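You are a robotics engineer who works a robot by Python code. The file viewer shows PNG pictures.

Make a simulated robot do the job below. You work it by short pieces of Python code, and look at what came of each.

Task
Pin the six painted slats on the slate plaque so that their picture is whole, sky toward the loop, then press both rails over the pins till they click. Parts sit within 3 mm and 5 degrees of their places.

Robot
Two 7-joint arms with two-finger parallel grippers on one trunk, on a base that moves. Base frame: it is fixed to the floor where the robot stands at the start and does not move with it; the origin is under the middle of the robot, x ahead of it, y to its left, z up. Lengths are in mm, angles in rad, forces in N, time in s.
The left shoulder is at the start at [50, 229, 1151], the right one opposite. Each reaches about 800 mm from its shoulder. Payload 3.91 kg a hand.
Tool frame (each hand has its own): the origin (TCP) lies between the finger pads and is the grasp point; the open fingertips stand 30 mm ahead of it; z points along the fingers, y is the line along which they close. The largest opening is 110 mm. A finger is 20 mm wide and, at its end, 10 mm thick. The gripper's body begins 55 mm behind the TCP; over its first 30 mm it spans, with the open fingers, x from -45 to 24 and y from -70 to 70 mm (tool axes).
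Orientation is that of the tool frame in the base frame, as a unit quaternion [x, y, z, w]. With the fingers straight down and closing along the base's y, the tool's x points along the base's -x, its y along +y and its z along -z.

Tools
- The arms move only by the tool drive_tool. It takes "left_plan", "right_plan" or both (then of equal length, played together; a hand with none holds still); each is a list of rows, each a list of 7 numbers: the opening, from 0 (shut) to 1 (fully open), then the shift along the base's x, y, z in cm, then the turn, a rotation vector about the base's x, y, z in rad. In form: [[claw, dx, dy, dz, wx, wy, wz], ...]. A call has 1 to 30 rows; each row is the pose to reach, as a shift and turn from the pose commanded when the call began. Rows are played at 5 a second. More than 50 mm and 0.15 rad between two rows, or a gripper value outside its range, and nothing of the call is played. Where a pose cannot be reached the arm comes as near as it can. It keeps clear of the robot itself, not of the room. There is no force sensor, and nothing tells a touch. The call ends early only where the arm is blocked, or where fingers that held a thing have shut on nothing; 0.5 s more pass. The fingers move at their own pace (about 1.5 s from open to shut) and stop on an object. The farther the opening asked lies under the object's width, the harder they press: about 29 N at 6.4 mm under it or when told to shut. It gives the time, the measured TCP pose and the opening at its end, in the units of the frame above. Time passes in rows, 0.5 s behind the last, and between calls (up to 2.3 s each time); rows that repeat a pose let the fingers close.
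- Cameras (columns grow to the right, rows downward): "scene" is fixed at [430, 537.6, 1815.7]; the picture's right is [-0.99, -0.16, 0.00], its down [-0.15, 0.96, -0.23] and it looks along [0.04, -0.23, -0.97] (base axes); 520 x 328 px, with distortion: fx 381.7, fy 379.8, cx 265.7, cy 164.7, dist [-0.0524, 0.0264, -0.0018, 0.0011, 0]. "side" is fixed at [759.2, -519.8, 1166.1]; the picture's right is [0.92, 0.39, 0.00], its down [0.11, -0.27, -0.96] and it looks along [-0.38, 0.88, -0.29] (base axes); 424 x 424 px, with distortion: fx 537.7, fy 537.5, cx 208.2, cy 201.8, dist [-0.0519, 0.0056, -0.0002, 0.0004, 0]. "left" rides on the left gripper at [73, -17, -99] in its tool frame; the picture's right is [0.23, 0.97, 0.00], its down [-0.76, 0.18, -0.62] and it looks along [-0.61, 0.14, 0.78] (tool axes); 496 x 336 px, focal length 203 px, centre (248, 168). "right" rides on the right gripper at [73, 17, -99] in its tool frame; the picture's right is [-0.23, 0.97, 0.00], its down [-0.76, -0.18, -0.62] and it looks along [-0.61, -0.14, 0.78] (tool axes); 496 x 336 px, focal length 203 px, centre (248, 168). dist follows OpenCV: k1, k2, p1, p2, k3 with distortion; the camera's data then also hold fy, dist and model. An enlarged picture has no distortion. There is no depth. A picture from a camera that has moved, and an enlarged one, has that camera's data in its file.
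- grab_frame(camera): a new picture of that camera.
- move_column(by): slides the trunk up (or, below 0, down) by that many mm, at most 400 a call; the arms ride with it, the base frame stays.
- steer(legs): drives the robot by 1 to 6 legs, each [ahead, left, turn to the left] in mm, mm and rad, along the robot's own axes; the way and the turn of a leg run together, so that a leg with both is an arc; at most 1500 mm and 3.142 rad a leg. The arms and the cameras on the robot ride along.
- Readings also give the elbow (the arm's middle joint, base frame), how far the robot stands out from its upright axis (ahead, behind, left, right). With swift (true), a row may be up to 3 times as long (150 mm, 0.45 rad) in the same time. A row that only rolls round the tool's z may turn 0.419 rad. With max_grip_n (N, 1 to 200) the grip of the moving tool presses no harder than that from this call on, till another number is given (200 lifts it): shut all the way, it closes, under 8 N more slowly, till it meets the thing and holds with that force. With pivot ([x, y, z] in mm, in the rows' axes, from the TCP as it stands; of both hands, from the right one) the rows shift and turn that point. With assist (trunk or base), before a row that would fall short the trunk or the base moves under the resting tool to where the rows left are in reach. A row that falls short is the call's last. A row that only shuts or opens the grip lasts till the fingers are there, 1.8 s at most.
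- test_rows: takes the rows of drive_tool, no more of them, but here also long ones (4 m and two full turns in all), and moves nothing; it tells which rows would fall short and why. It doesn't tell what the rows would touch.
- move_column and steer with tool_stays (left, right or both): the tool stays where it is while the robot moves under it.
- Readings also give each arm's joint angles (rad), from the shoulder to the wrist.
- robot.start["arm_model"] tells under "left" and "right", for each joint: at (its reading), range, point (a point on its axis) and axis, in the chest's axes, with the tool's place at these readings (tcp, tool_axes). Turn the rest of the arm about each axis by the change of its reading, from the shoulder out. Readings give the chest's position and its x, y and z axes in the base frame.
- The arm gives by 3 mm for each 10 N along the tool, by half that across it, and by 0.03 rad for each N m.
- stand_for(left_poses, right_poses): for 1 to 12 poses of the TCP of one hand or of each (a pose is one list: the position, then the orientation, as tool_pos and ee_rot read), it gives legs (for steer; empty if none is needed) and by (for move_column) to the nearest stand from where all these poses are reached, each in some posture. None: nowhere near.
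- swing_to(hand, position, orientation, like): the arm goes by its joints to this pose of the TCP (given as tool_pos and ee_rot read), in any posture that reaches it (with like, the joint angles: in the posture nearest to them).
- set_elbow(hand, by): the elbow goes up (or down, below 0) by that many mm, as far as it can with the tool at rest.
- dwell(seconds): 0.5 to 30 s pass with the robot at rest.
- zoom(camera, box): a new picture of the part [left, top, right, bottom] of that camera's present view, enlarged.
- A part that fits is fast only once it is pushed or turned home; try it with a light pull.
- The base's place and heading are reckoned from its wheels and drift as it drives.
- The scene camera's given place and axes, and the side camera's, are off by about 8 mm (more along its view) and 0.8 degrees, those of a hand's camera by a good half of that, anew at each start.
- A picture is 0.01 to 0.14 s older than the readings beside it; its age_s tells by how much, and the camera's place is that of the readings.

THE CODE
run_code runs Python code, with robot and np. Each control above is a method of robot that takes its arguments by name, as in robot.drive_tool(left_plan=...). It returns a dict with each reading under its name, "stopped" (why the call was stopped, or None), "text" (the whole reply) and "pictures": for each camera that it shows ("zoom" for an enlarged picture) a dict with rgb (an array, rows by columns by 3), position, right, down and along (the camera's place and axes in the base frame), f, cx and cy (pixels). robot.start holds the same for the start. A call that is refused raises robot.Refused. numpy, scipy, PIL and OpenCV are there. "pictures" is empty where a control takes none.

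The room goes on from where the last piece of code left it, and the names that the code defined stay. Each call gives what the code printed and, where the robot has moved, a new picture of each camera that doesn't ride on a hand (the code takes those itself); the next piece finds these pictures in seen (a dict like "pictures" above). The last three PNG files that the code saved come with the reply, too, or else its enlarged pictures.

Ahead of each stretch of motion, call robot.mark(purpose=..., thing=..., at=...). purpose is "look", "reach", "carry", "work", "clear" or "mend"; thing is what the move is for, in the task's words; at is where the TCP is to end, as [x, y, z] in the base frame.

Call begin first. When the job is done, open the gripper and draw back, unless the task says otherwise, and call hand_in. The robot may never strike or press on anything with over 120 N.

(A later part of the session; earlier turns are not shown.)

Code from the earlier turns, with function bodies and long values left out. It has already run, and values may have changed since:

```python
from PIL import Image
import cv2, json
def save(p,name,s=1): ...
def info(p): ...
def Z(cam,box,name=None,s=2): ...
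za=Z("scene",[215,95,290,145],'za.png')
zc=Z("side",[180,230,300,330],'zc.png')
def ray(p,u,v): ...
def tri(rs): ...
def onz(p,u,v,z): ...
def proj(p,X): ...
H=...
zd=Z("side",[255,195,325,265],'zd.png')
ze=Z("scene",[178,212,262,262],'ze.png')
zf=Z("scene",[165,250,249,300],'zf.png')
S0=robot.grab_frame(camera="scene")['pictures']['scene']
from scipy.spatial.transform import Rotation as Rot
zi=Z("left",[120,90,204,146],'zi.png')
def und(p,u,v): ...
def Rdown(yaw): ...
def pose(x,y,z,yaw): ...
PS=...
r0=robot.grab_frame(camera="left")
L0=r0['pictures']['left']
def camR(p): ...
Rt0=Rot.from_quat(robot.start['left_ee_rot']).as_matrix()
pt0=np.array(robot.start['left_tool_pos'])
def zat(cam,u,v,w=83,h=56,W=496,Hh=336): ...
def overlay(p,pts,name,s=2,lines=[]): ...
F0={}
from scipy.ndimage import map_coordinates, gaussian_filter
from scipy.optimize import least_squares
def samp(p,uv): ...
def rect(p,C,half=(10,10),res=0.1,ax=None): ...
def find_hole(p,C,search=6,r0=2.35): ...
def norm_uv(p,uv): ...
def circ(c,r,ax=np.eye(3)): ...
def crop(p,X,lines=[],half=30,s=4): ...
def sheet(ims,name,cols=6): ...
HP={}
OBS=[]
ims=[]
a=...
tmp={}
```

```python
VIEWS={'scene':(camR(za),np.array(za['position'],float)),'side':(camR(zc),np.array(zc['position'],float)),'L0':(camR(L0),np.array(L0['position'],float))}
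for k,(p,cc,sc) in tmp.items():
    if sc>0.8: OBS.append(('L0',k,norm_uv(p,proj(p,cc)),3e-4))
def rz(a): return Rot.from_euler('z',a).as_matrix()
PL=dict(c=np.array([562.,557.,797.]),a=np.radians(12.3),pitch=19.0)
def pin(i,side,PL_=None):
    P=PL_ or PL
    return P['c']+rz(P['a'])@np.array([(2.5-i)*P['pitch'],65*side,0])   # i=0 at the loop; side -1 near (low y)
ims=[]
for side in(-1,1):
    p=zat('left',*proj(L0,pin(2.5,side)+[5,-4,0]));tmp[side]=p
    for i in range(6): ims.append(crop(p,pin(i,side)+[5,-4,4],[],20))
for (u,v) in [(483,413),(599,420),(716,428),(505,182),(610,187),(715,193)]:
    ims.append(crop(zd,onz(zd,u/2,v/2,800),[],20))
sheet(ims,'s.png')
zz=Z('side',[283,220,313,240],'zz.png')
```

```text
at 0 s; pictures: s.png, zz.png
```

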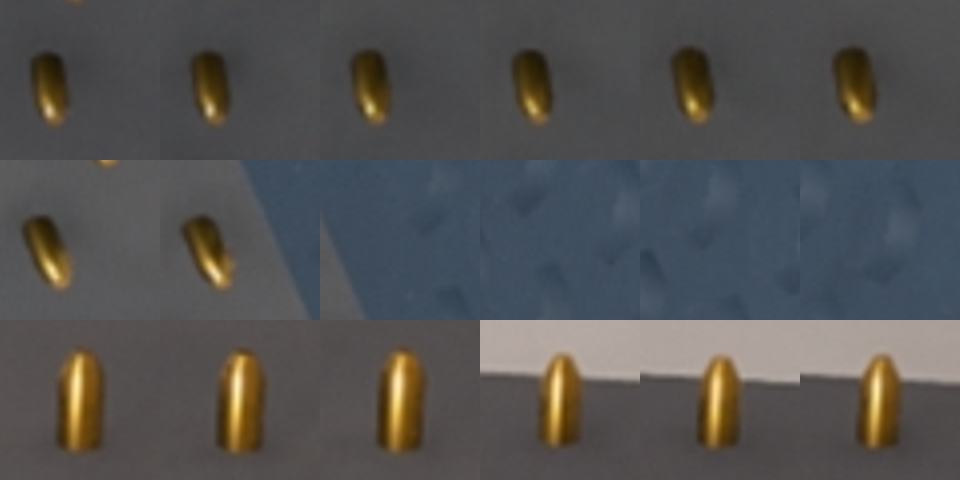

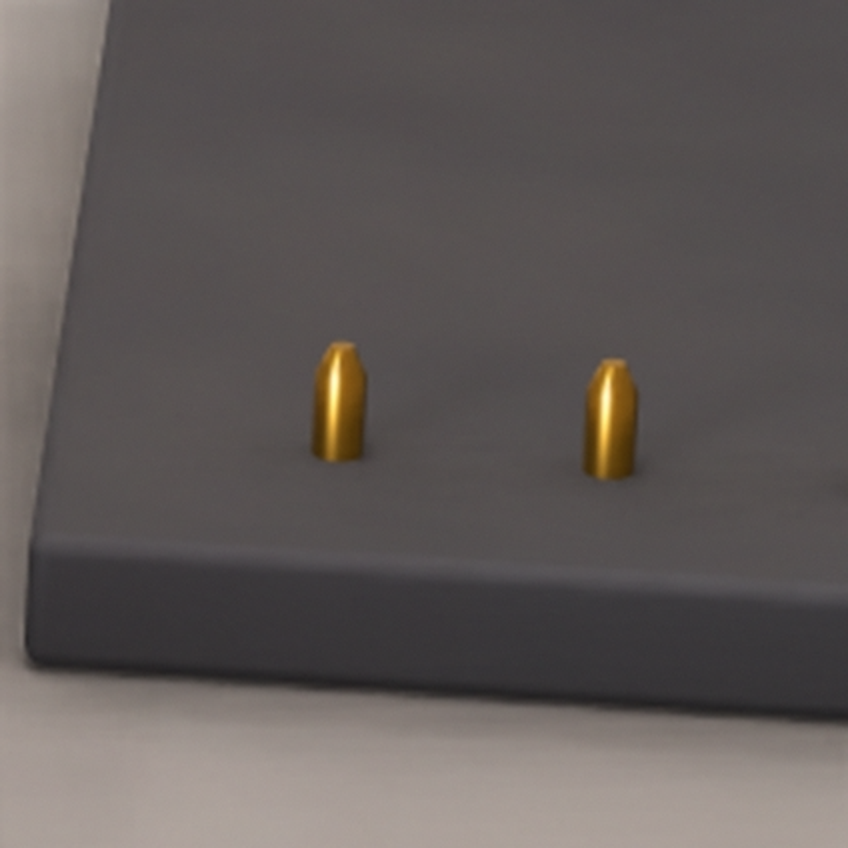

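```python
PINH=8.0
def pin_sil(p,B,z0=0.0,n=48):
    P=np.vstack([circ(B+[0,0,z0],1.8),circ(B+[0,0,PINH-2.2],1.8),circ(B+[0,0,PINH],0.85)])
    h=cv2.convexHull(proj(p,P).astype(np.float32))[:,0].astype(float);h=np.vstack([h,h[:1]])
    s=np.r_[0,np.cumsum(np.linalg.norm(np.diff(h,axis=0),axis=1))];t=np.linspace(0,s[-1],n,endpoint=False)
    q=np.stack([np.interp(t,s,h[:,0]),np.interp(t,s,h[:,1])],-1)
    tg=np.roll(q,-1,0)-np.roll(q,1,0);nn=np.stack([tg[:,1],-tg[:,0]],-1);nn/=np.linalg.norm(nn,axis=1,keepdims=True)
    if ((q-q.mean(0))*nn).sum()<0: nn=-nn
    return q,nn
def find_pin(p,B,search=6,z0=0.0):
    B=np.array(B,float);pxmm=p['f']/((B-p['position'])@p['along'])
    im=p['rgb'].astype(np.float32)
    if search>0:
        q,nn=pin_sil(p,B,z0)
        br=np.clip((im[...,0]-im[...,2])/(im[...,0]+im[...,2]+10),0,0.35)
        m=int(1.5*pxmm)+2;o=np.floor(q.min(0)).astype(int)-m;sz=np.ceil(q.max(0)).astype(int)+m-o
        T=np.zeros((sz[1],sz[0]),np.uint8);cv2.fillConvexPoly(T,((q-o-0.5)*16).astype(np.int32),255,cv2.LINE_AA,4)
        S=int(search*pxmm);pad=400;bp=np.pad(br,pad)
        W=bp[pad+o[1]-S:pad+o[1]+sz[1]+S,pad+o[0]-S:pad+o[0]+sz[0]+S]
        mm=cv2.matchTemplate(W+np.random.rand(*W.shape).astype(np.float32)*0.02,T.astype(np.float32),cv2.TM_CCOEFF_NORMED);_,sc,_,loc=cv2.minMaxLoc(mm)
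        u=proj(p,B+[0,0,4])+np.array(loc)-S;B=onz(p,*u,B[2]+4)-[0,0,4]
    else: sc=1
    for it in range(3):
        q,nn=pin_sil(p,B,z0);w=max(2.5,0.6*pxmm);ts=np.linspace(-w,w,41)
        Sx=samp(p,q[:,None]+nn[:,None]*ts[None,:,None])
        d=np.linalg.norm(Sx-Sx[:,-4:].mean(1,keepdims=True),axis=-1)
        d=np.minimum(d,np.maximum(30,np.median(d[:,8:12]))) 
        gr=-np.gradient(gaussian_filter(d,(0,2)),axis=1);t=ts[gr.argmax(1)]
        s=least_squares(lambda x:nn@x[:2]+x[2]-t,[0,0,0],loss='soft_l1',f_scale=0.3)
        u=proj(p,B+[0,0,4])+s.x[:2];B=onz(p,*u,B[2]+4)-[0,0,4]
    return B,sc,s.x[2]/pxmm,np.median(abs(s.fun))/pxmm
def pinlines(p,B,z0=0):
    q,_=pin_sil(p,B,z0);q=np.vstack([q,q[:1]]);return [np.array([onz(p,*u,B[2]) for u in q])]
ims=[]
def addpin(view,p,i,side,off,sig,search=6):
    B,sc,dr,e=find_pin(p,pin(i,side)+off,search);print(view,i,side,B-pin(i,side),np.array([sc,dr,e]))
    ims.append(crop(p,B+[0,0,4],pinlines(p,B),20))
    if sc>0.7: OBS.append((view,('pin',i,side),norm_uv(p,proj(p,B+[0,0,4])),sig))
for i in range(6): addpin('scene',ze,i,-1,[9,2,0],1.5e-4)
for i in range(6): addpin('scene',zf,i,1,[9,2,0],1.5e-4)
for i in range(6): addpin('L0',tmp[-1],i,-1,[5,-4,0],4e-4)
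addpin('L0',tmp[1],0,1,[5,-4,0],4e-4)
for (i,side,u,v) in [(5,-1,483,413),(4,-1,599,420),(3,-1,716,428),(5,1,505,182),(4,1,610,187),(3,1,715,193)]:
    addpin('side',zd,i,side,onz(zd,u/2,v/2,801)-[0,0,4]-pin(i,side),2e-4,2)
sheet(ims,'s.png')
```

```text
scene 0 -1 [10.043   1.8757  0.    ] [0.9193 0.0192 0.0961]
scene 1 -1 [9.74   1.8485 0.    ] [ 0.9263 -0.0222  0.1105]
scene 2 -1 [9.5415 1.9536 0.    ] [ 0.9207 -0.004   0.0893]
scene 3 -1 [9.3434 1.9294 0.    ] [ 0.9253 -0.0261  0.065 ]
scene 4 -1 [9.0619 1.9808 0.    ] [ 0.9316 -0.0223  0.0716]
scene 5 -1 [8.8488 1.9572 0.    ] [0.926  0.0037 0.078 ]
scene 0 1 [10.4635  2.9304  0.    ] [0.9374 0.0042 0.0734]
scene 1 1 [10.2077  2.9884  0.    ] [0.9304 0.0156 0.038 ]
scene 2 1 [9.9401 2.9947 0.    ] [0.924  0.0044 0.051 ]
scene 3 1 [9.6942 2.9978 0.    ] [ 0.927  -0.0274  0.075 ]
scene 4 1 [9.3919 2.9873 0.    ] [ 0.9168 -0.01    0.041 ]
scene 5 1 [9.211  3.0305 0.    ] [ 0.9217 -0.0461  0.0506]
L0 0 -1 [ 7.1769 -6.738   0.    ] [ 0.9293 -0.0393  0.0633]
L0 1 -1 [ 7.1255 -6.5044  0.    ] [0.9392 0.01   0.0658]
L0 2 -1 [ 6.8094 -6.4126  0.    ] [ 0.956  -0.0122  0.0794]
L0 3 -1 [ 6.6147 -6.3416  0.    ] [ 0.9468 -0.0307  0.0687]
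L0 4 -1 [ 6.5406 -6.173   0.    ] [0.9402 0.0197 0.068 ]
L0 5 -1 [ 6.3301 -6.0603  0.    ] [0.9532 0.0204 0.0611]
L0 0 1 [ 7.733  -6.2649  0.    ] [ 0.9365 -0.0191  0.0692]
side 5 -1 [-8.9068 -1.7509  0.    ] [0.9788 0.028  0.0839]
side 4 -1 [-8.914  -1.6977  0.    ] [0.9731 0.0548 0.0581]
side 3 -1 [-8.7722 -2.0635  0.    ] [ 0.9707 -0.0043  0.0663]
side 5 1 [-9.2597 -3.2119  0.    ] [0.9729 0.0492 0.073 ]
side 4 1 [-9.2053 -3.3239  0.    ] [0.97   0.0476 0.0695]
side 3 1 [-9.171  -3.3128  0.    ] [0.971  0.0744 0.0589]
at 0 s; pictures: s.png
```

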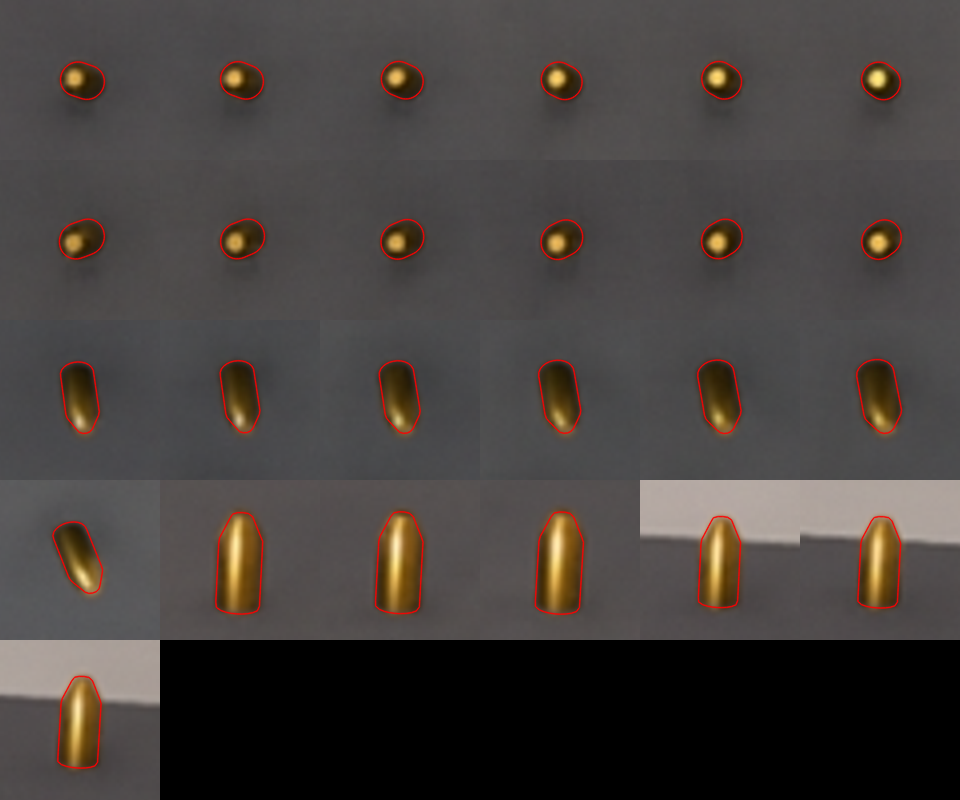

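```python
robot.mark(purpose="reach",thing="sky slat",at=[497,300,880])
r=robot.steer(legs=[[90,80,0]]);print(r['text']);last=r
L1=robot.grab_frame(camera="left")['pictures']['left'];info(L1)
Rt=Rot.from_quat(r['left_ee_rot']).as_matrix();pt=np.array(r['left_tool_pos'])
print(Rt.T@camR(L1),Rt.T@(L1['position']-pt));save(L1,'L.png',2)
```

```text
time_s: 1.6
left_tool_pos: [425.2, 431.9, 1064.7]
left_ee_rot: [-0.003, 1.0, 0.0, 0.0]
left_width: 110.0
left_joint angles: [-0.176, 1.887, 0.382, 2.131, 1.937, -1.567, 0.649]
left_elbow: [175.8, 598.5, 1248.2]
right_tool_pos: [373.4, 130.7, 1128.8]
right_ee_rot: [-0.002, 1.0, 0.0, 0.0]
right_width: 109.8
right_joint angles: [1.742, 0.03, -1.159, 1.838, -1.281, 1.916, -1.248]
right_elbow: [445.1, -140.6, 1212.6]
trunk travel left (down, up): [-371.0, 132.0]
robot x, y, heading: [92.6, 72.4, 0.003]
stands out: [416.0, 295.0, 593.0, 295.0]
chest position: [90.0, 76.4, 1150.4]
chest axes: [[1.0, 0.0025, -0.0003], [-0.0025, 1.0, -0.0003], [0.0003, 0.0003, 1.0]]
{'position': array([ 353. ,  414.8, 1163.8]), 'right': array([-0.2301,  0.9732,  0.0003]), 'down': array([0.7603, 0.1796, 0.6242]), 'along': array([ 0.6074,  0.1438, -0.7813]), 'f': 203.2, 'cx': 248.0, 'cy': 168.0, 'age_s': 0.081, 'rgb': (336, 496, 3)}
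[[ 0.2242 -0.7614 -0.6083]
 [ 0.9745  0.175   0.1402]
 [-0.0003 -0.6242  0.7813]] [ 72.3013 -16.6665 -99.1   ]
at 2 s; pictures: scene, side, L.png
```

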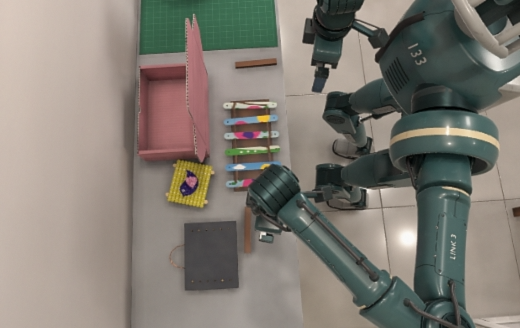

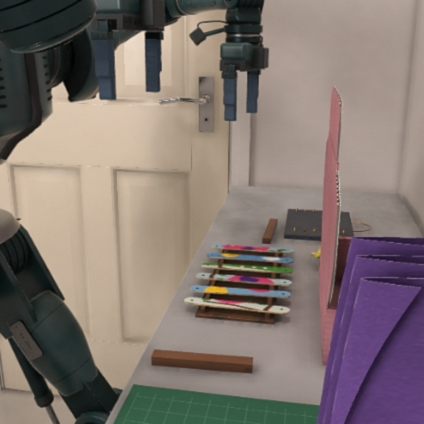

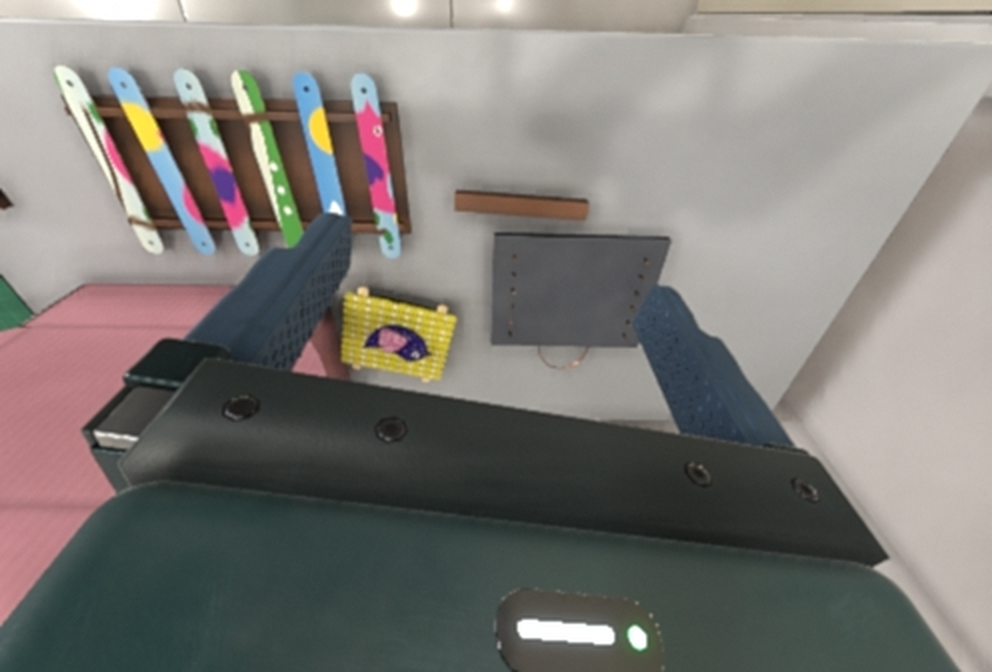

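```python
Rn=np.array([[0.2285,-0.7612,-0.607],[0.9735,0.1786,0.1425],[0,-0.6235,0.7818]]);U,_,Vt=np.linalg.svd(Rn);Rn=U@Vt
tn=np.array([72.8,-17.1,-98.8])
def rv(w): return Rot.from_rotvec(w).as_matrix()
def tool_of(p,r):
    Rp=camR(p)@Rn.T;pp=p['position']-Rp@tn
    Rr=Rot.from_quat(r['left_ee_rot']).as_matrix();pr=np.array(r['left_tool_pos'])
    return Rot.from_matrix([Rp,Rr]).mean().as_matrix(),(pp+pr)/2
TOOL={'L0':tool_of(L0,robot.start),'L1':tool_of(L1,r)}
FING=[]
for sgn,pts in {-1:[(10,596,126),(-10,589,424)],1:[(10,577,152),(-10,440,395)]}.items():
    for x,u,v in pts: FING.append((x/10,sgn,110.,norm_uv(F0[sgn],(u/2,v/2))))
ims=[]
for k,X in HP.items():
    p=zat('left',*proj(L1,X));cc,rr,sc,e=find_hole(p,X+[3,-5,0],8);print(k,cc-X,np.array([rr,sc,e]))
    if sc>0.6 and e<0.08: OBS.append(('L1',k,norm_uv(p,proj(p,cc)),3e-4))
for side in(-1,1):
    p=zat('left',*proj(L1,pin(2.5,side)+[5,-4,0]))
    for i in range(6): addpin('L1',p,i,side,[5,-5,0],4e-4)
SL='ABCDEF'
def bundle(verbose=True):
    hv=list(TOOL)
    def unpack(x):
        S=dict(E=x[0:6],scene=x[6:12],side=x[12:18],sl=x[18:36].reshape(6,3),zs=x[36],pl=x[37:42],fg=x[42:45],v={k:x[45+6*i:51+6*i] for i,k in enumerate(hv)})
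        S['PL']=dict(c=S['pl'][:3],a=S['pl'][3],pitch=S['pl'][4])
        S['RE']=rv(S['E'][3:])@Rn;S['tE']=tn+S['E'][:3];C={}
        for k in('scene','side'): C[k]=(rv(S[k][3:])@VIEWS[k][0],VIEWS[k][1]+S[k][:3])
        S['T']={}
        for k in hv:
            R=rv(S['v'][k][3:])@TOOL[k][0];t=TOOL[k][1]+S['v'][k][:3];S['T'][k]=(R,t);C[k]=(R@S['RE'],t+R@S['tE'])
        S['C']=C;return S
    def res(x):
        S=unpack(x);o=[]
        for v,k,uv,sg in OBS:
            if k[0]=='pin': X=pin(k[1],k[2],S['PL'])+[0,0,4]
            else:
                a=S['sl'][SL.index(k[0])];s=65 if k[1]=='f' else -65;X=np.array([a[0]+s*np.cos(a[2]),a[1]+s*np.sin(a[2]),S['zs']])
            R,t=S['C'][v];c=R.T@(X-t);o.append((c[:2]/c[2]-uv)/sg)
        for sx,sy,w,uv in FING:
            c=S['RE'].T@(np.array([sx*(10+S['fg'][0]),sy*(w/2+S['fg'][1]),30+S['fg'][2]])-S['tE']);o.append((c[:2]/c[2]-uv)/1.2e-3)
        o+= [S['E']/[3,3,3,.006,.006,.006],S['scene']/[7,7,12,.012,.012,.012],S['side']/[7,12,7,.012,.012,.012],S['fg']/[.5,.4,.4],[(S['pl'][4]-19)/.3]]
        for k in hv: o.append(S['v'][k]/([3,3,.4,.001,.001,.008] if k=='L0' else [.3,.3,.3,.001,.001,.0015]))
        return np.concatenate(o)
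    x=np.zeros(45+6*len(hv))
    for i,k in enumerate(SL):
        m=(HP[k+'f']+HP[k+'n'])/2;d=HP[k+'f']-HP[k+'n'];x[18+3*i:21+3*i]=[m[0],m[1],np.arctan2(d[1],d[0])]
    x[36]=804;x[37:42]=[562,557,797,0.215,19]
    if 'X0' in globals(): x[:len(X0)]=X0
    s=least_squares(res,x,loss='soft_l1',x_scale='jac',max_nfev=40);globals()['X0']=s.x
    S=unpack(s.x);sd=np.sqrt(np.diag(np.linalg.inv(s.jac.T@s.jac)))
    if verbose:
        print('E',S['E'],sd[:6]);print('scene',S['scene'],'side',S['side']);print('zs',S['zs'],sd[36],'pl',S['pl'],sd[37:42],'fg',S['fg']);print(S['sl'])
        for k in hv: print(k,S['v'][k])
        f=s.fun[:2*len(OBS)].reshape(-1,2)
        print({v:round(float(np.sqrt(np.mean(f[[o[0]==v for o in OBS]]**2))),2) for v in S['C'] if any(o[0]==v for o in OBS)},'fing',s.fun[2*len(OBS):2*len(OBS)+2*len(FING)].round(1))
    return S
def rz(a): c,s=np.cos(a),np.sin(a);return np.array([[c,-s,0],[s,c,0],[0,0,1.]])
S=bundle()
```

```text
Af [ 1.2104 -8.4072  0.    ] [2.2626 0.8936 0.0458]
An [ 0.3735 -7.1865  0.    ] [2.2923 0.9214 0.0161]
Bf [ 1.6726 -8.0254  0.    ] [2.2536 0.8977 0.0276]
Bn [ 0.5307 -6.7645  0.    ] [2.2962 0.9028 0.0196]
Cf [ 2.08   -7.8213  0.    ] [2.2521 0.951  0.0332]
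Cn [ 1.0916 -6.4731  0.    ] [2.3    0.9536 0.0216]
Df [11.0876  2.5726  0.    ] [2.4271 0.3501 0.3622]
Dn [ 1.4879 -6.4181  0.    ] [2.2892 0.5287 0.0302]
Ef [ -0.6602 -10.0846   0.    ] [2.3544 0.405  0.2602]
En [ 1.9387 -5.7743  0.    ] [2.3002 0.9672 0.0199]
Ff [ 3.3542 -6.6812  0.    ] [2.2217 0.9021 0.0474]
Fn [ 2.4419 -5.4593  0.    ] [2.2896 0.9715 0.0195]
L1 0 -1 [ 6.7199 -7.0547  0.    ] [0.9483 0.057  0.0614]
L1 1 -1 [ 6.3114 -6.9486  0.    ] [ 0.9482 -0.0604  0.0544]
L1 2 -1 [ 6.0951 -6.889   0.    ] [0.9421 0.0037 0.0613]
L1 3 -1 [ 5.7314 -6.7196  0.    ] [ 0.9507 -0.0174  0.0446]
L1 4 -1 [ 5.4097 -6.649   0.    ] [ 0.9452 -0.0166  0.05  ]
L1 5 -1 [ 5.1216 -6.5247  0.    ] [0.9498 0.0178 0.0694]
L1 0 1 [ 7.3644 -5.7067  0.    ] [0.9518 0.0041 0.057 ]
L1 1 1 [ 7.067  -5.6645  0.    ] [ 0.9427 -0.0366  0.0477]
L1 2 1 [ 6.7832 -5.481   0.    ] [ 0.944  -0.0173  0.043 ]
L1 3 1 [ 6.4367 -5.4174  0.    ] [ 0.9384 -0.0607  0.054 ]
L1 4 1 [ 6.1449 -5.2746  0.    ] [ 0.9414 -0.036   0.0608]
L1 5 1 [ 5.8602 -5.1383  0.    ] [0.9429 0.003  0.0598]
E [-0.3205 -4.0496 -0.9933 -0.0028 -0.0008 -0.0062] [0.6074 0.3084 1.0804 0.001  0.0017 0.0019]
scene [-3.8195 -3.3282 -2.7459 -0.008   0.0014  0.0027] side [  5.0889 -11.314    1.7004   0.0036  -0.0019  -0.0064]
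zs 806.4413039308403 1.152040263492272 pl [565.2645 548.2577 801.3209   0.2138  19.0951] [0.8018 0.5653 1.1522 0.0023 0.0236] fg [-0.3568 -0.183   0.0274]
[[534.4953 122.6496   0.1836]
 [524.8001 166.2456   0.2531]
 [515.0891 209.8399   0.201 ]
 [505.3471 253.5047   0.2361]
 [495.6794 297.0526   0.2189]
 [485.9985 340.611    0.2363]]
L0 [-1.9576 -1.1263  0.2562  0.0003 -0.0005 -0.0008]
L1 [ 0.0238  0.1756 -0.1381 -0.0001  0.0005  0.    ]
{'scene': 0.22, 'side': 0.27, 'L0': 0.2, 'L1': 0.2} fing [-0.3 -0.3  0.   0.6 -0.2  0.1  0.2 -0.4]
at 2 s; pictures: 051_zoom.png, 052_zoom.png, 053_zoom.png
```

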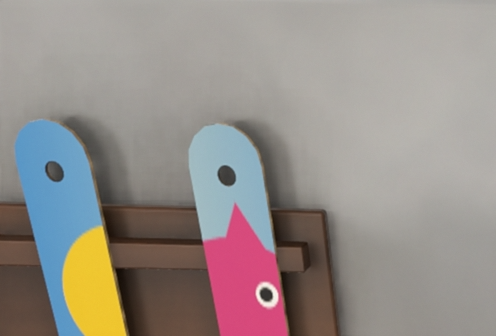

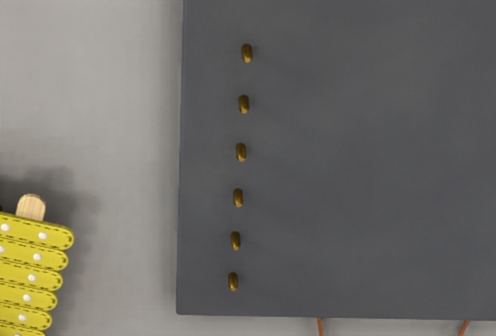

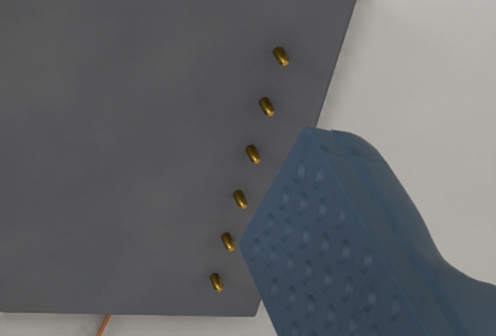

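```python
from scipy.interpolate import PchipInterpolator
CMD=dict(p=np.array([425.5,431.9,1064.9]),R=Rdown(0.003).as_matrix(),w=110.)
def plan(vias,vmax=42,wmax=0.135,nmin=2,cmd=None,blend=0):
    # vias: list of (pos, R, width); smooth path through them
    c=cmd or CMD
    Q=[np.r_[0,0,0,0,0,0,c['w']]]
    for p,R,w in vias: Q.append(np.r_[np.array(p)-c['p'],Rot.from_matrix(R@c['R'].T).as_rotvec(),w])
    Q=np.array(Q)
    cost=lambda D:np.maximum(np.maximum(np.linalg.norm(D[:,:3],axis=1)/vmax,np.linalg.norm(D[:,3:6],axis=1)/wmax),abs(D[:,6])/16)+1e-9
    s=np.r_[0,np.cumsum(cost(np.diff(Q,axis=0))**0.7)]
    D=PchipInterpolator(s,Q)(np.linspace(0,s[-1],600))
    L=np.r_[0,np.cumsum(cost(np.diff(D,axis=0)))]
    n=nmin
    while True:
        k=np.arange(n);v=np.minimum(1,np.minimum(k+1,n-k)/2.5)
        if v.sum()>=L[-1]: break
        n+=1
    t=np.cumsum(v)/v.sum()*L[-1]
    P=np.stack([np.interp(t,L,D[:,j]) for j in range(7)],1)
    return [[float(np.clip(q[6]/110,0,1))]+[float(a) for a in np.r_[q[:3]/10,q[3:6]]] for q in P]
LOG=[]
def go(vias,right=None,extra=[],**kw):
    global last
    opts={k:kw.pop(k) for k in('max_grip_n',) if k in kw}
    rows=plan(vias,**kw)
    w=vias[-1][2]
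    for w in extra: rows.append([w/110]+rows[-1][1:])
    if right is not None: opts['right_plan']=right(len(rows))
    last=robot.drive_tool(left_plan=rows,**opts)
    CMD.update(p=np.array(vias[-1][0],float),R=vias[-1][1],w=w);rep(len(rows));return last
def rep(n=0):
    Rr=Rot.from_quat(last['left_ee_rot']).as_matrix();dp=np.array(last['left_tool_pos'])-CMD['p'];dr=Rot.from_matrix(Rr@CMD['R'].T).as_rotvec()
    LOG.append((dict(CMD),dp,dr))
    print(n,'rows; t',last['time_s'],'stopped',last['stopped'],'cmd',CMD['p'].round(2),'read-cmd',dp.round(2),dr.round(4),'w',last['left_width'],'q',last['left_joint angles'],'chest',last['chest position'])
def RD(y): return Rdown(y).as_matrix()
sE=S['sl'][4]
v=[([sE[0],sE[1],872],RD(sE[2]),34)]
rows=plan(v,nmin=11);n=len(rows)
def rightaside(n):
    k=np.arange(n);vv=np.minimum(1,np.minimum(k+1,n-k)/2.5);t=np.cumsum(vv)/vv.sum()
    return [[1.0,float(2*a),float(-34*a),0.,0.,0.,float(-0.6*a)] for a in t]
print(n,robot.test_rows(left_plan=rows,right_plan=rightaside(n))['text'])
a=S['pl'][3]
def long_rows(ps): return [[0.3]+list((np.array(p[:3])-CMD['p'])/10)+[0,0,p[3]] for p in ps]
print(robot.test_rows(left_plan=long_rows([(496,297,833,a),(612,558,836,a+np.pi/2),(525,166,833,a),(486,340,833,a),(575,550,836,a-np.pi/2),(534,122,833,a),(537,542,836,a-np.pi/2),(505,253,833,a),(480,470,822,a+np.pi/2),(551,612,835,a)]))['text'])
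```

```text
11 every row is in reach
left hand would fall short: row 2, 3, 4, 6, 7, 8, 9 (row 2: joint 1, 2 at its end (1 is at the shoulder); short by 33.0 mm and 0.175 rad; another posture of the arm reaches the last pose; with assist the robot looks for a place from which the rows are in reach)
at 2 s; pictures: scene, side
```

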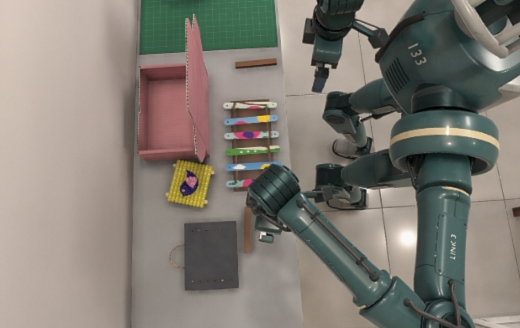

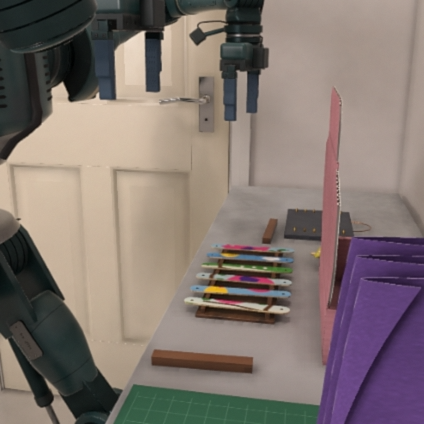

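```python
AM=robot.start['arm_model']['left'];q_at=np.array(AM['at']);RNG=np.array(AM['range'])
def fk(q):
    R=np.eye(3);t=np.zeros(3);pts=[]
    for i in range(7):
        P=np.array(AM['point'][i]);ax=np.array(AM['axis'][i]);pts.append(R@P+t)
        Ri=rv(ax/np.linalg.norm(ax)*(q[i]-q_at[i]));t=t+R@(P-Ri@P);R=R@Ri
    ch=np.array(last['chest position'])
    return R@np.array(AM['tool_axes']).T,R@np.array(AM['tcp'])+t+ch,np.array(pts)+ch
def ik(p,R,q0,ez):
    def f(q):
        Rq,t,pts=fk(q);return np.r_[t-p,300*Rot.from_matrix(Rq@R.T).as_rotvec(),0.05*(pts[3][2]-ez)]
    s=least_squares(f,q0,bounds=(RNG[:,0],RNG[:,1]));return s.x,np.linalg.norm(s.fun[:6])
for ez in (1050,1090,1130):
    print('elbow z',ez);q=np.array([0.9,1.0,1.2,1.9,1.6,-1.5,0.8])
    for P in [(496,297,872,a),(612,558,836,a+np.pi/2),(575,550,836,a-np.pi/2),(534,122,833,a),(540,-10,825,a),(551,612,835,a)]:
        q,e=ik(np.array(P[:3]),RD(P[3]),q,ez);print(P[:3],q.round(2),round(e,2),fk(q)[2][3].round())
qg,_=ik(np.array(v[0][0]),v[0][1],[0.9,1.0,1.2,1.9,1.6,-1.5,0.8],1080)
for t in np.linspace(0,1,8):
    R,p,pts=fk(q_at+(qg-q_at)*t);print(p.round(),R[:,2].round(2),pts[3].round())
```

```text
elbow z 1050
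(496, 297, 872) [ 1.02  0.91 -1.2   1.99  1.24 -1.63  1.21] 0.0 [ 318.  539. 1050.]
(612, 558, 836) [ 0.98  0.93 -0.94  1.04  1.21 -1.51  1.8 ] 0.0 [ 313.  543. 1050.]
(575, 550, 836) [ 0.86  1.05 -0.89  1.27  1.24 -1.51 -1.24] 0.0 [ 276.  566. 1050.]
(534, 122, 833) [ 1.22  0.37 -1.52  1.6   1.24 -1.5   1.45] 0.0 [ 419.  398. 1050.]
(540, -10, 825) [ 1.24 -0.06 -1.56  1.19  1.25 -1.47  1.48] 0.0 [ 432.  268. 1050.]
(551, 612, 835) [ 0.75  1.11 -0.73  1.19  1.23 -1.51  0.16] 0.0 [ 254.  577. 1050.]
elbow z 1090
(496, 297, 872) [ 1.25  0.94 -1.48  1.99  1.33 -1.49  1.25] 0.0 [ 328.  545. 1090.]
(612, 558, 836) [ 1.23  0.98 -1.41  1.04  1.47 -1.36  1.83] 0.0 [ 318.  553. 1090.]
(575, 550, 836) [ 1.14  1.11 -1.34  1.27  1.44 -1.36 -1.2 ] 0.0 [ 282.  575. 1090.]
(534, 122, 833) [ 1.38  0.36 -1.72  1.6   1.38 -1.36  1.49] 0.0 [ 431.  396. 1090.]
(540, -10, 825) [ 1.39 -0.07 -1.78  1.19  1.47 -1.33  1.51] 0.0 [ 442.  264. 1090.]
(551, 612, 835) [ 1.05  1.19 -1.24  1.19  1.45 -1.36  0.19] 0.0 [ 259.  586. 1090.]
elbow z 1130
(496, 297, 872) [ 1.49  0.94 -1.77  1.99  1.42 -1.35  1.28] 0.0 [ 338.  544. 1130.]
(612, 558, 836) [ 1.5   0.97 -1.91  1.04  1.75 -1.21  1.83] 0.0 [ 330.  550. 1130.]
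(575, 550, 836) [ 1.47  1.11 -1.85  1.27  1.64 -1.21 -1.2 ] 0.0 [ 294.  574. 1130.]
(534, 122, 833) [ 1.53  0.32 -1.92  1.6   1.51 -1.21  1.51] 0.0 [ 439.  387. 1130.]
(540, -10, 825) [ 1.53 -0.12 -1.99  1.19  1.69 -1.17  1.51] 0.0 [ 445.  251. 1130.]
(551, 612, 835) [ 1.46  1.19 -1.84  1.19  1.68 -1.21  0.19] 0.0 [ 270.  587. 1130.]
[ 427.  432. 1065.] [ 0.  0. -1.] [ 176.  598. 1249.]
[ 426.  457. 1033.] [ 0.01 -0.06 -1.  ] [ 159.  610. 1209.]
[429. 462. 995.] [ 0.01 -0.13 -0.99] [ 157.  615. 1166.]
[438. 445. 956.] [-0.01 -0.18 -0.98] [ 171.  614. 1126.]
[451. 413. 923.] [-0.03 -0.2  -0.98] [ 199.  605. 1093.]
[467. 372. 898.] [-0.05 -0.18 -0.98] [ 238.  590. 1073.]
[481. 331. 882.] [-0.04 -0.11 -0.99] [ 282.  570. 1069.]
[496. 297. 872.] [ 0. -0. -1.] [ 326.  544. 1080.]
at 2 s; pictures: none, as the robot has not moved
```

```python
tgt=np.array([sE[0],sE[1],945.]);qg,_=ik(tgt,RD(sE[2]),qg,1110);print(qg)
robot.mark(purpose="reach",thing="sky slat",at=[float(sE[0]),float(sE[1]),833])
last=robot.swing_to(hand="left",position=[float(x) for x in tgt],orientation=[float(x) for x in Rdown(sE[2]).as_quat()],like=[float(x) for x in qg])
CMD.update(p=tgt,R=RD(sE[2]));rep();print(last['text'])
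L=robot.grab_frame(camera="left")['pictures']['left'];save(L,'L.png',2)
Rp=camR(L)@Rn.T;print(L['position']-Rp@tn-CMD['p'],Rot.from_matrix(Rp@CMD['R'].T).as_rotvec())
```

```text
[ 1.3387  0.9551 -1.3447  2.0292  1.4668 -1.6613  1.2731]
0 rows; t 5.1 stopped None cmd [495.68 297.05 945.  ] read-cmd [-0.28  0.75 -1.5 ] [0.     0.     0.0015] w 110.0 q [1.309, 0.948, -1.311, 2.026, 1.454, -1.677, 1.269] chest [90.1, 76.5, 1150.6]
time_s: 5.1
left_tool_pos: [495.4, 297.8, 943.5]
left_ee_rot: [-0.11, 0.994, 0.0, 0.0]
left_width: 110.0
left_joint angles: [1.309, 0.948, -1.311, 2.026, 1.454, -1.677, 1.269]
left_elbow: [329.6, 547.9, 1104.6]
right_tool_pos: [373.5, 130.8, 1128.8]
right_ee_rot: [-0.002, 1.0, 0.0, 0.0]
right_width: 109.8
right_joint angles: [1.742, 0.03, -1.161, 1.838, -1.281, 1.916, -1.248]
right_elbow: [446.3, -140.1, 1212.1]
trunk travel left (down, up): [-371.0, 132.0]
robot x, y, heading: [93.0, 72.7, 0.003]
stands out: [454.0, 295.0, 535.0, 295.0]
chest position: [90.1, 76.5, 1150.6]
chest axes: [[1.0, 0.0025, 0.0], [-0.0025, 1.0, -0.0001], [0.0, 0.0001, 1.0]]
[ 0.7137  0.7315 -0.1767] [-0.0009  0.0007 -0.0004]
at 5 s; pictures: scene, side, L.png
```

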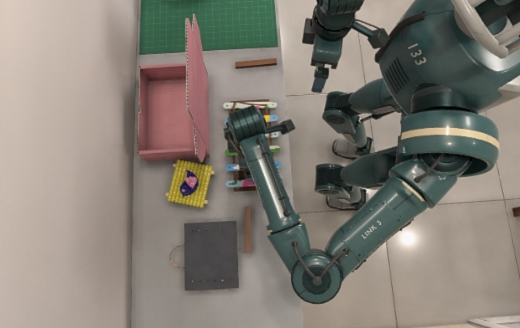

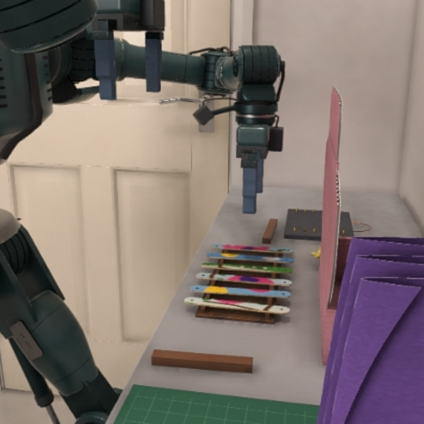

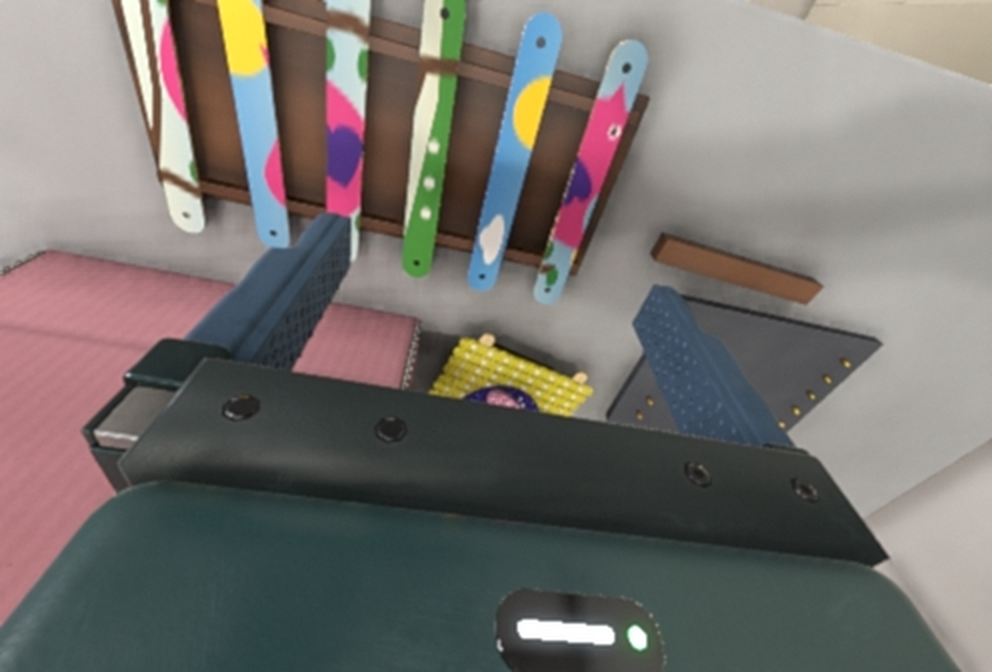

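```python
def cal(p,T):
    R=T[0]@S['RE'];q=dict(p);q.update(position=T[1]+T[0]@S['tE'],right=R[:,0],down=R[:,1],along=R[:,2]);return q
def calfix(p,k):
    R,t=S['C'][k];q=dict(p);q.update(position=t,right=R[:,0],down=R[:,1],along=R[:,2]);return q
def holeX(k):
    a=S['sl'][SL.index(k[0])];s=65 if k[1]=='f' else -65;return np.array([a[0]+s*np.cos(a[2]),a[1]+s*np.sin(a[2]),S['zs']])
INRACK=set(SL);PLACED={};TH=2.4
def inview(P,X,m=4):
    u=proj(P,X);return (X-P['position'])@P['along']>0 and m<u[0]<496-m and m<u[1]<336-m
def observe(name,pins=True,holes=True,add=True,skip=()):
    global L,ims
    L=robot.grab_frame(camera="left")['pictures']['left'];T=tool_of(L,last);P=cal(L,T);ims=[];ob=[]
    print('read-cmd',(T[1]-CMD['p']).round(2),Rot.from_matrix(T[0]@CMD['R'].T).as_rotvec())
    for k in HP:
        X=holeX(k)
        if holes and k[0] in INRACK and inview(P,X):
            p=cal(zat('left',*proj(P,X)),T);cc,rr,sc,e=find_hole(p,X,3)
            ok=sc>0.45 and e<0.07 and abs(rr-2.28)<0.12
            if ok: print(k,(cc-X)[:2].round(2),end='; ');ob.append((name,k,norm_uv(p,proj(p,cc)),3e-4));ims.append(crop(p,cc,[circ(cc,rr)],40,2))
    for side in(-1,1):
        for i in range(6):
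            X=pin(i,side,S['PL'])
            if pins and (i,side) not in skip and inview(P,X,6) and inview(P,X+[0,0,8],4):
                z0=TH if i in PLACED else 0
                p=cal(zat('left',*proj(P,X+[0,0,4])),T);B,sc,dr,e=find_pin(p,X,3,z0)
                ok=sc>0.75 and e<0.1 and abs(dr)<0.15
                if ok: print((i,side),(B-X)[:2].round(2),end='; ');ob.append((name,('pin',i,side),norm_uv(p,proj(p,B+[0,0,4])),5e-4));ims.append(crop(p,B+[0,0,4],pinlines(p,B,z0),40,2))
    print()
    if add: TOOL[name]=T;OBS.extend(ob)
    if ims: sheet(ims,'s.png')
    save(L,'L.png',2);return T,ob
observe('L2');S=bundle()
def long_rows(ps): return [[0.3]+list((np.array(p[:3])-CMD['p'])/10)+list(Rot.from_matrix(RD(p[3])@CMD['R'].T).as_rotvec()) for p in ps]
print(robot.test_rows(left_plan=long_rows([(496,297,833,a),(612,558,836,a+np.pi/2),(486,340,833,a),(575,550,836,a-np.pi/2),(505,253,833,a),(480,470,822,a+np.pi/2),(551,612,835,a)]))['text'])
```

```text
read-cmd [ 0.22  0.74 -0.84] [-0.0005  0.0003  0.0005]
Af [-0.21  2.28]; Bf [-0.37  2.66]; Df [-0.56  3.25]; Ef [-0.75  3.59]; En [-1.68  3.25]; Ff [-0.89  4.01]; Fn [-1.82  3.61]; 
E [ 0.2483 -4.0218 -1.6927 -0.0022 -0.0017 -0.0052] [0.5759 0.2909 1.034  0.0009 0.0014 0.0019]
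scene [-7.4762 -1.3108 -2.1201 -0.0086 -0.0013  0.0022] side [ 3.8828 -9.9936  3.0515  0.0033 -0.0015 -0.0069]
zs 807.6773249428956 1.1051255434467901 pl [564.4144 549.515  802.4627   0.2134  19.0987] [1.0512 1.9972 1.1043 0.0022 0.0228] fg [-0.2911  0.119   0.0337]
[[533.4335 123.9511   0.1822]
 [523.7478 167.5826   0.2519]
 [514.0573 211.1914   0.2   ]
 [504.3558 254.8616   0.2348]
 [494.6799 298.4133   0.218 ]
 [485.015  341.9932   0.2356]]
L0 [-2.6112  0.5731  0.4402  0.0003 -0.0005 -0.0005]
L1 [-0.5489  1.7583  0.1347  0.0001  0.0008  0.0004]
L2 [ 0.9508 -1.5022 -1.3904 -0.0001 -0.0002 -0.001 ]
{'scene': 0.23, 'side': 0.3, 'L0': 0.17, 'L1': 0.16, 'L2': 0.19} fing [-0.2 -0.   0.2  0.8 -0.2 -0.1  0.2 -0.5]
every row is in reach
at 5 s; pictures: scene, side, s.png, L.png
```

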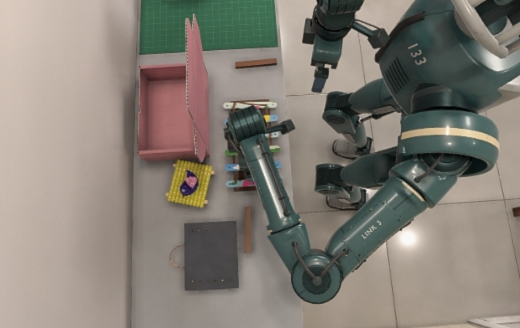

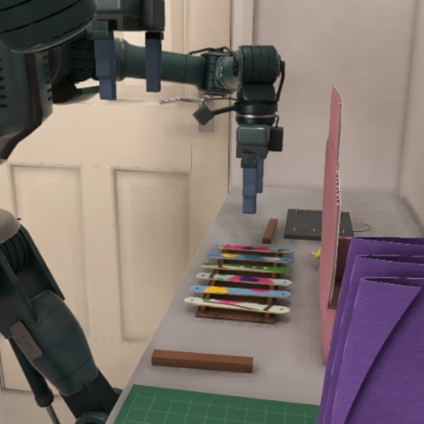

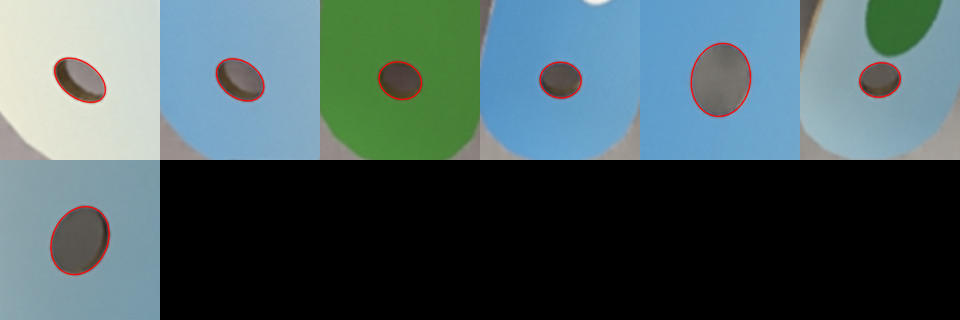

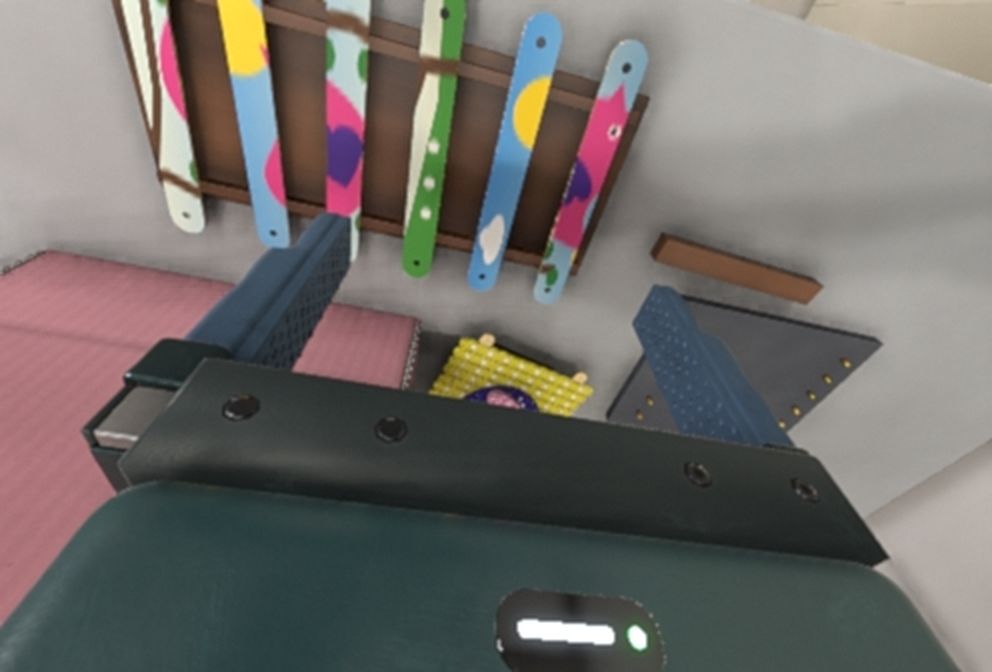

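```python
import inspect
PRI={'L0':[4,4,2,.004,.004,.01],'L1':[3,3,2,.004,.004,.006]};PRID=[.8,.8,.8,.003,.003,.003]
def bundle(verbose=True):
    hv=list(TOOL)
    def unpack(x):
        S=dict(E=x[0:6],scene=x[6:12],side=x[12:18],sl=x[18:36].reshape(6,3),zs=x[36],pl=x[37:42],fg=x[42:45],v={k:x[45+6*i:51+6*i] for i,k in enumerate(hv)})
        S['PL']=dict(c=S['pl'][:3],a=S['pl'][3],pitch=S['pl'][4])
        S['RE']=rv(S['E'][3:])@Rn;S['tE']=tn+S['E'][:3];C={}
        for k in('scene','side'): C[k]=(rv(S[k][3:])@VIEWS[k][0],VIEWS[k][1]+S[k][:3])
        S['T']={}
        for k in hv:
            R=rv(S['v'][k][3:])@TOOL[k][0];t=TOOL[k][1]+S['v'][k][:3];S['T'][k]=(R,t);C[k]=(R@S['RE'],t+R@S['tE'])
        S['C']=C;return S
    def res(x):
        S=unpack(x);o=[]
        for v,k,uv,sg in OBS:
            if k[0]=='pin': X=pin(k[1],k[2],S['PL'])+[0,0,4]
            elif k[0]=='tip':
                R,t=S['T'][k[1]];X=t+R@np.array([k[2]*(10+S['fg'][0]),k[3]*(k[4]/2+S['fg'][1]),30+S['fg'][2]])
            else:
                a=S['sl'][SL.index(k[0])];s=65 if k[1]=='f' else -65;X=np.array([a[0]+s*np.cos(a[2]),a[1]+s*np.sin(a[2]),S['zs']])
            R,t=S['C'][v];c=R.T@(X-t);o.append((c[:2]/c[2]-uv)/sg)
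        for sx,sy,w,uv in FING:
            c=S['RE'].T@(np.array([sx*(10+S['fg'][0]),sy*(w/2+S['fg'][1]),30+S['fg'][2]])-S['tE']);o.append((c[:2]/c[2]-uv)/1.2e-3)
        o+= [S['E']/[3,3,3,.006,.006,.006],S['scene']/[7,7,12,.012,.012,.012],S['side']/[7,12,7,.012,.012,.012],S['fg']/[.5,.4,.01],[(S['pl'][4]-19)/.3]]
        for k in hv: o.append(S['v'][k]/PRI.get(k,PRID))
        return np.concatenate(o)
    x=np.zeros(45+6*len(hv));x[:len(X0)]=X0
    s=least_squares(res,x,loss='soft_l1',f_scale=2,x_scale='jac',max_nfev=30);globals()['X0']=s.x
    S=unpack(s.x);sd=np.sqrt(np.diag(np.linalg.inv(s.jac.T@s.jac)))
    if verbose:
        print('E',S['E'],sd[:6]);print('zs',S['zs'],'pl',S['pl'],'fg',S['fg']);print(S['sl'])
        for k in hv: print(k,S['v'][k])
        f=s.fun[:2*len(OBS)].reshape(-1,2)
        print({v:round(float(np.sqrt(np.mean(f[[o[0]==v for o in OBS]]**2))),2) for v in S['C'] if any(o[0]==v for o in OBS)},'fing',s.fun[2*len(OBS):2*len(OBS)+2*len(FING)].round(1))
    return S
S=bundle()
def offs(T): return T[1]-CMD['p'],T[0]@CMD['R'].T      # true = cmd + dp ; Rtrue = dR @ Rcmd
def tocmd(p,R,off): return np.array(p)-off[0],off[1].T@R
off=offs(S['T']['L2']);print(off[0],Rot.from_matrix(off[1]).as_rotvec())
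sE=S['sl'][4]
pc,Rc=tocmd([sE[0],sE[1],S['zs']+30+12],RD(sE[2]),off)
go([(pc,Rc,34)],right=rightaside,nmin=10);print(last['right_tool_pos'])
T,ob=observe('L3',pins=False)
P=cal(L,T);F1={}
for sgn in (-1,1):
    F1[sgn]=cal(zat('left',*proj(P,T[1]+T[0]@np.array([0,sgn*17,27]))),T)
Image.fromarray(np.vstack([overlay(dict(F1[sgn],rgb=(255*(F1[sgn]['rgb']/255.)**0.6).astype(np.uint8)),[T[1]+T[0]@np.array([x,sgn*last['left_width']/2,30]) for x in(-9.7,9.7)],None) for sgn in(-1,1)])).save('f.png')
SD=robot.grab_frame(camera='side')['pictures']['side']
def sidez(X,w=60):
    u=proj(calfix(SD,'side'),X);return calfix(zat('side',u[0],u[1],w,w,424,424),'side')
ps=sidez(T[1]-[0,0,30],45);overlay(ps,[T[1]+T[0]@np.array([x,sgn*last['left_width']/2,30]) for x in(-9.7,9.7) for sgn in(-1,1)],'sd.png')
```

```text
E [-0.0674 -3.8639 -1.3617 -0.0015 -0.0012 -0.0054] [0.5952 0.429  0.9176 0.002  0.0024 0.0019]
zs 808.194066178545 pl [563.7123 551.0589 803.0308   0.2139  19.0937] fg [-0.3301 -0.054   0.    ]
[[533.0107 125.3834   0.1836]
 [523.3003 169.0133   0.2531]
 [513.5855 212.6249   0.201 ]
 [503.8563 256.295    0.2356]
 [494.1579 299.8546   0.2187]
 [484.466  343.442    0.2363]]
L0 [-3.3706  1.7697  1.6134  0.0012 -0.0004  0.    ]
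L1 [-1.2457  3.1536  1.2165  0.0007  0.0011  0.0007]
L2 [ 0.2456 -0.2402 -0.4843  0.0009 -0.0003 -0.0006]
{'scene': 0.23, 'side': 0.28, 'L0': 0.17, 'L1': 0.15, 'L2': 0.14} fing [-0.3 -0.2  0.2  0.6 -0.2  0.   0.3 -0.4]
[ 0.4628  0.4993 -1.3226] [ 0.0004  0.0001 -0.    ]
10 rows; t 7.5 stopped None cmd [493.7  299.36 851.52] read-cmd [-0.6   0.44 -0.72] [-0.      0.004  -0.0003] w 33.8 q [1.14, 0.935, -1.408, 1.967, 1.269, -1.494, 1.237] chest [90.1, 76.5, 1150.4]
[392.3, -213.9, 1130.5]
read-cmd [-0.26  0.35 -0.36] [-0.0011  0.0035 -0.0003]
Af [ 1.73 -1.2 ]; Bf [ 1.63 -0.55]; Cf [ 1.57 -0.02]; Ef [1.39 1.19]; En [-0.34  0.86]; Fn [-0.44  1.46];
at 7 s; pictures: scene, side, L.png, f.png, sd.png
```

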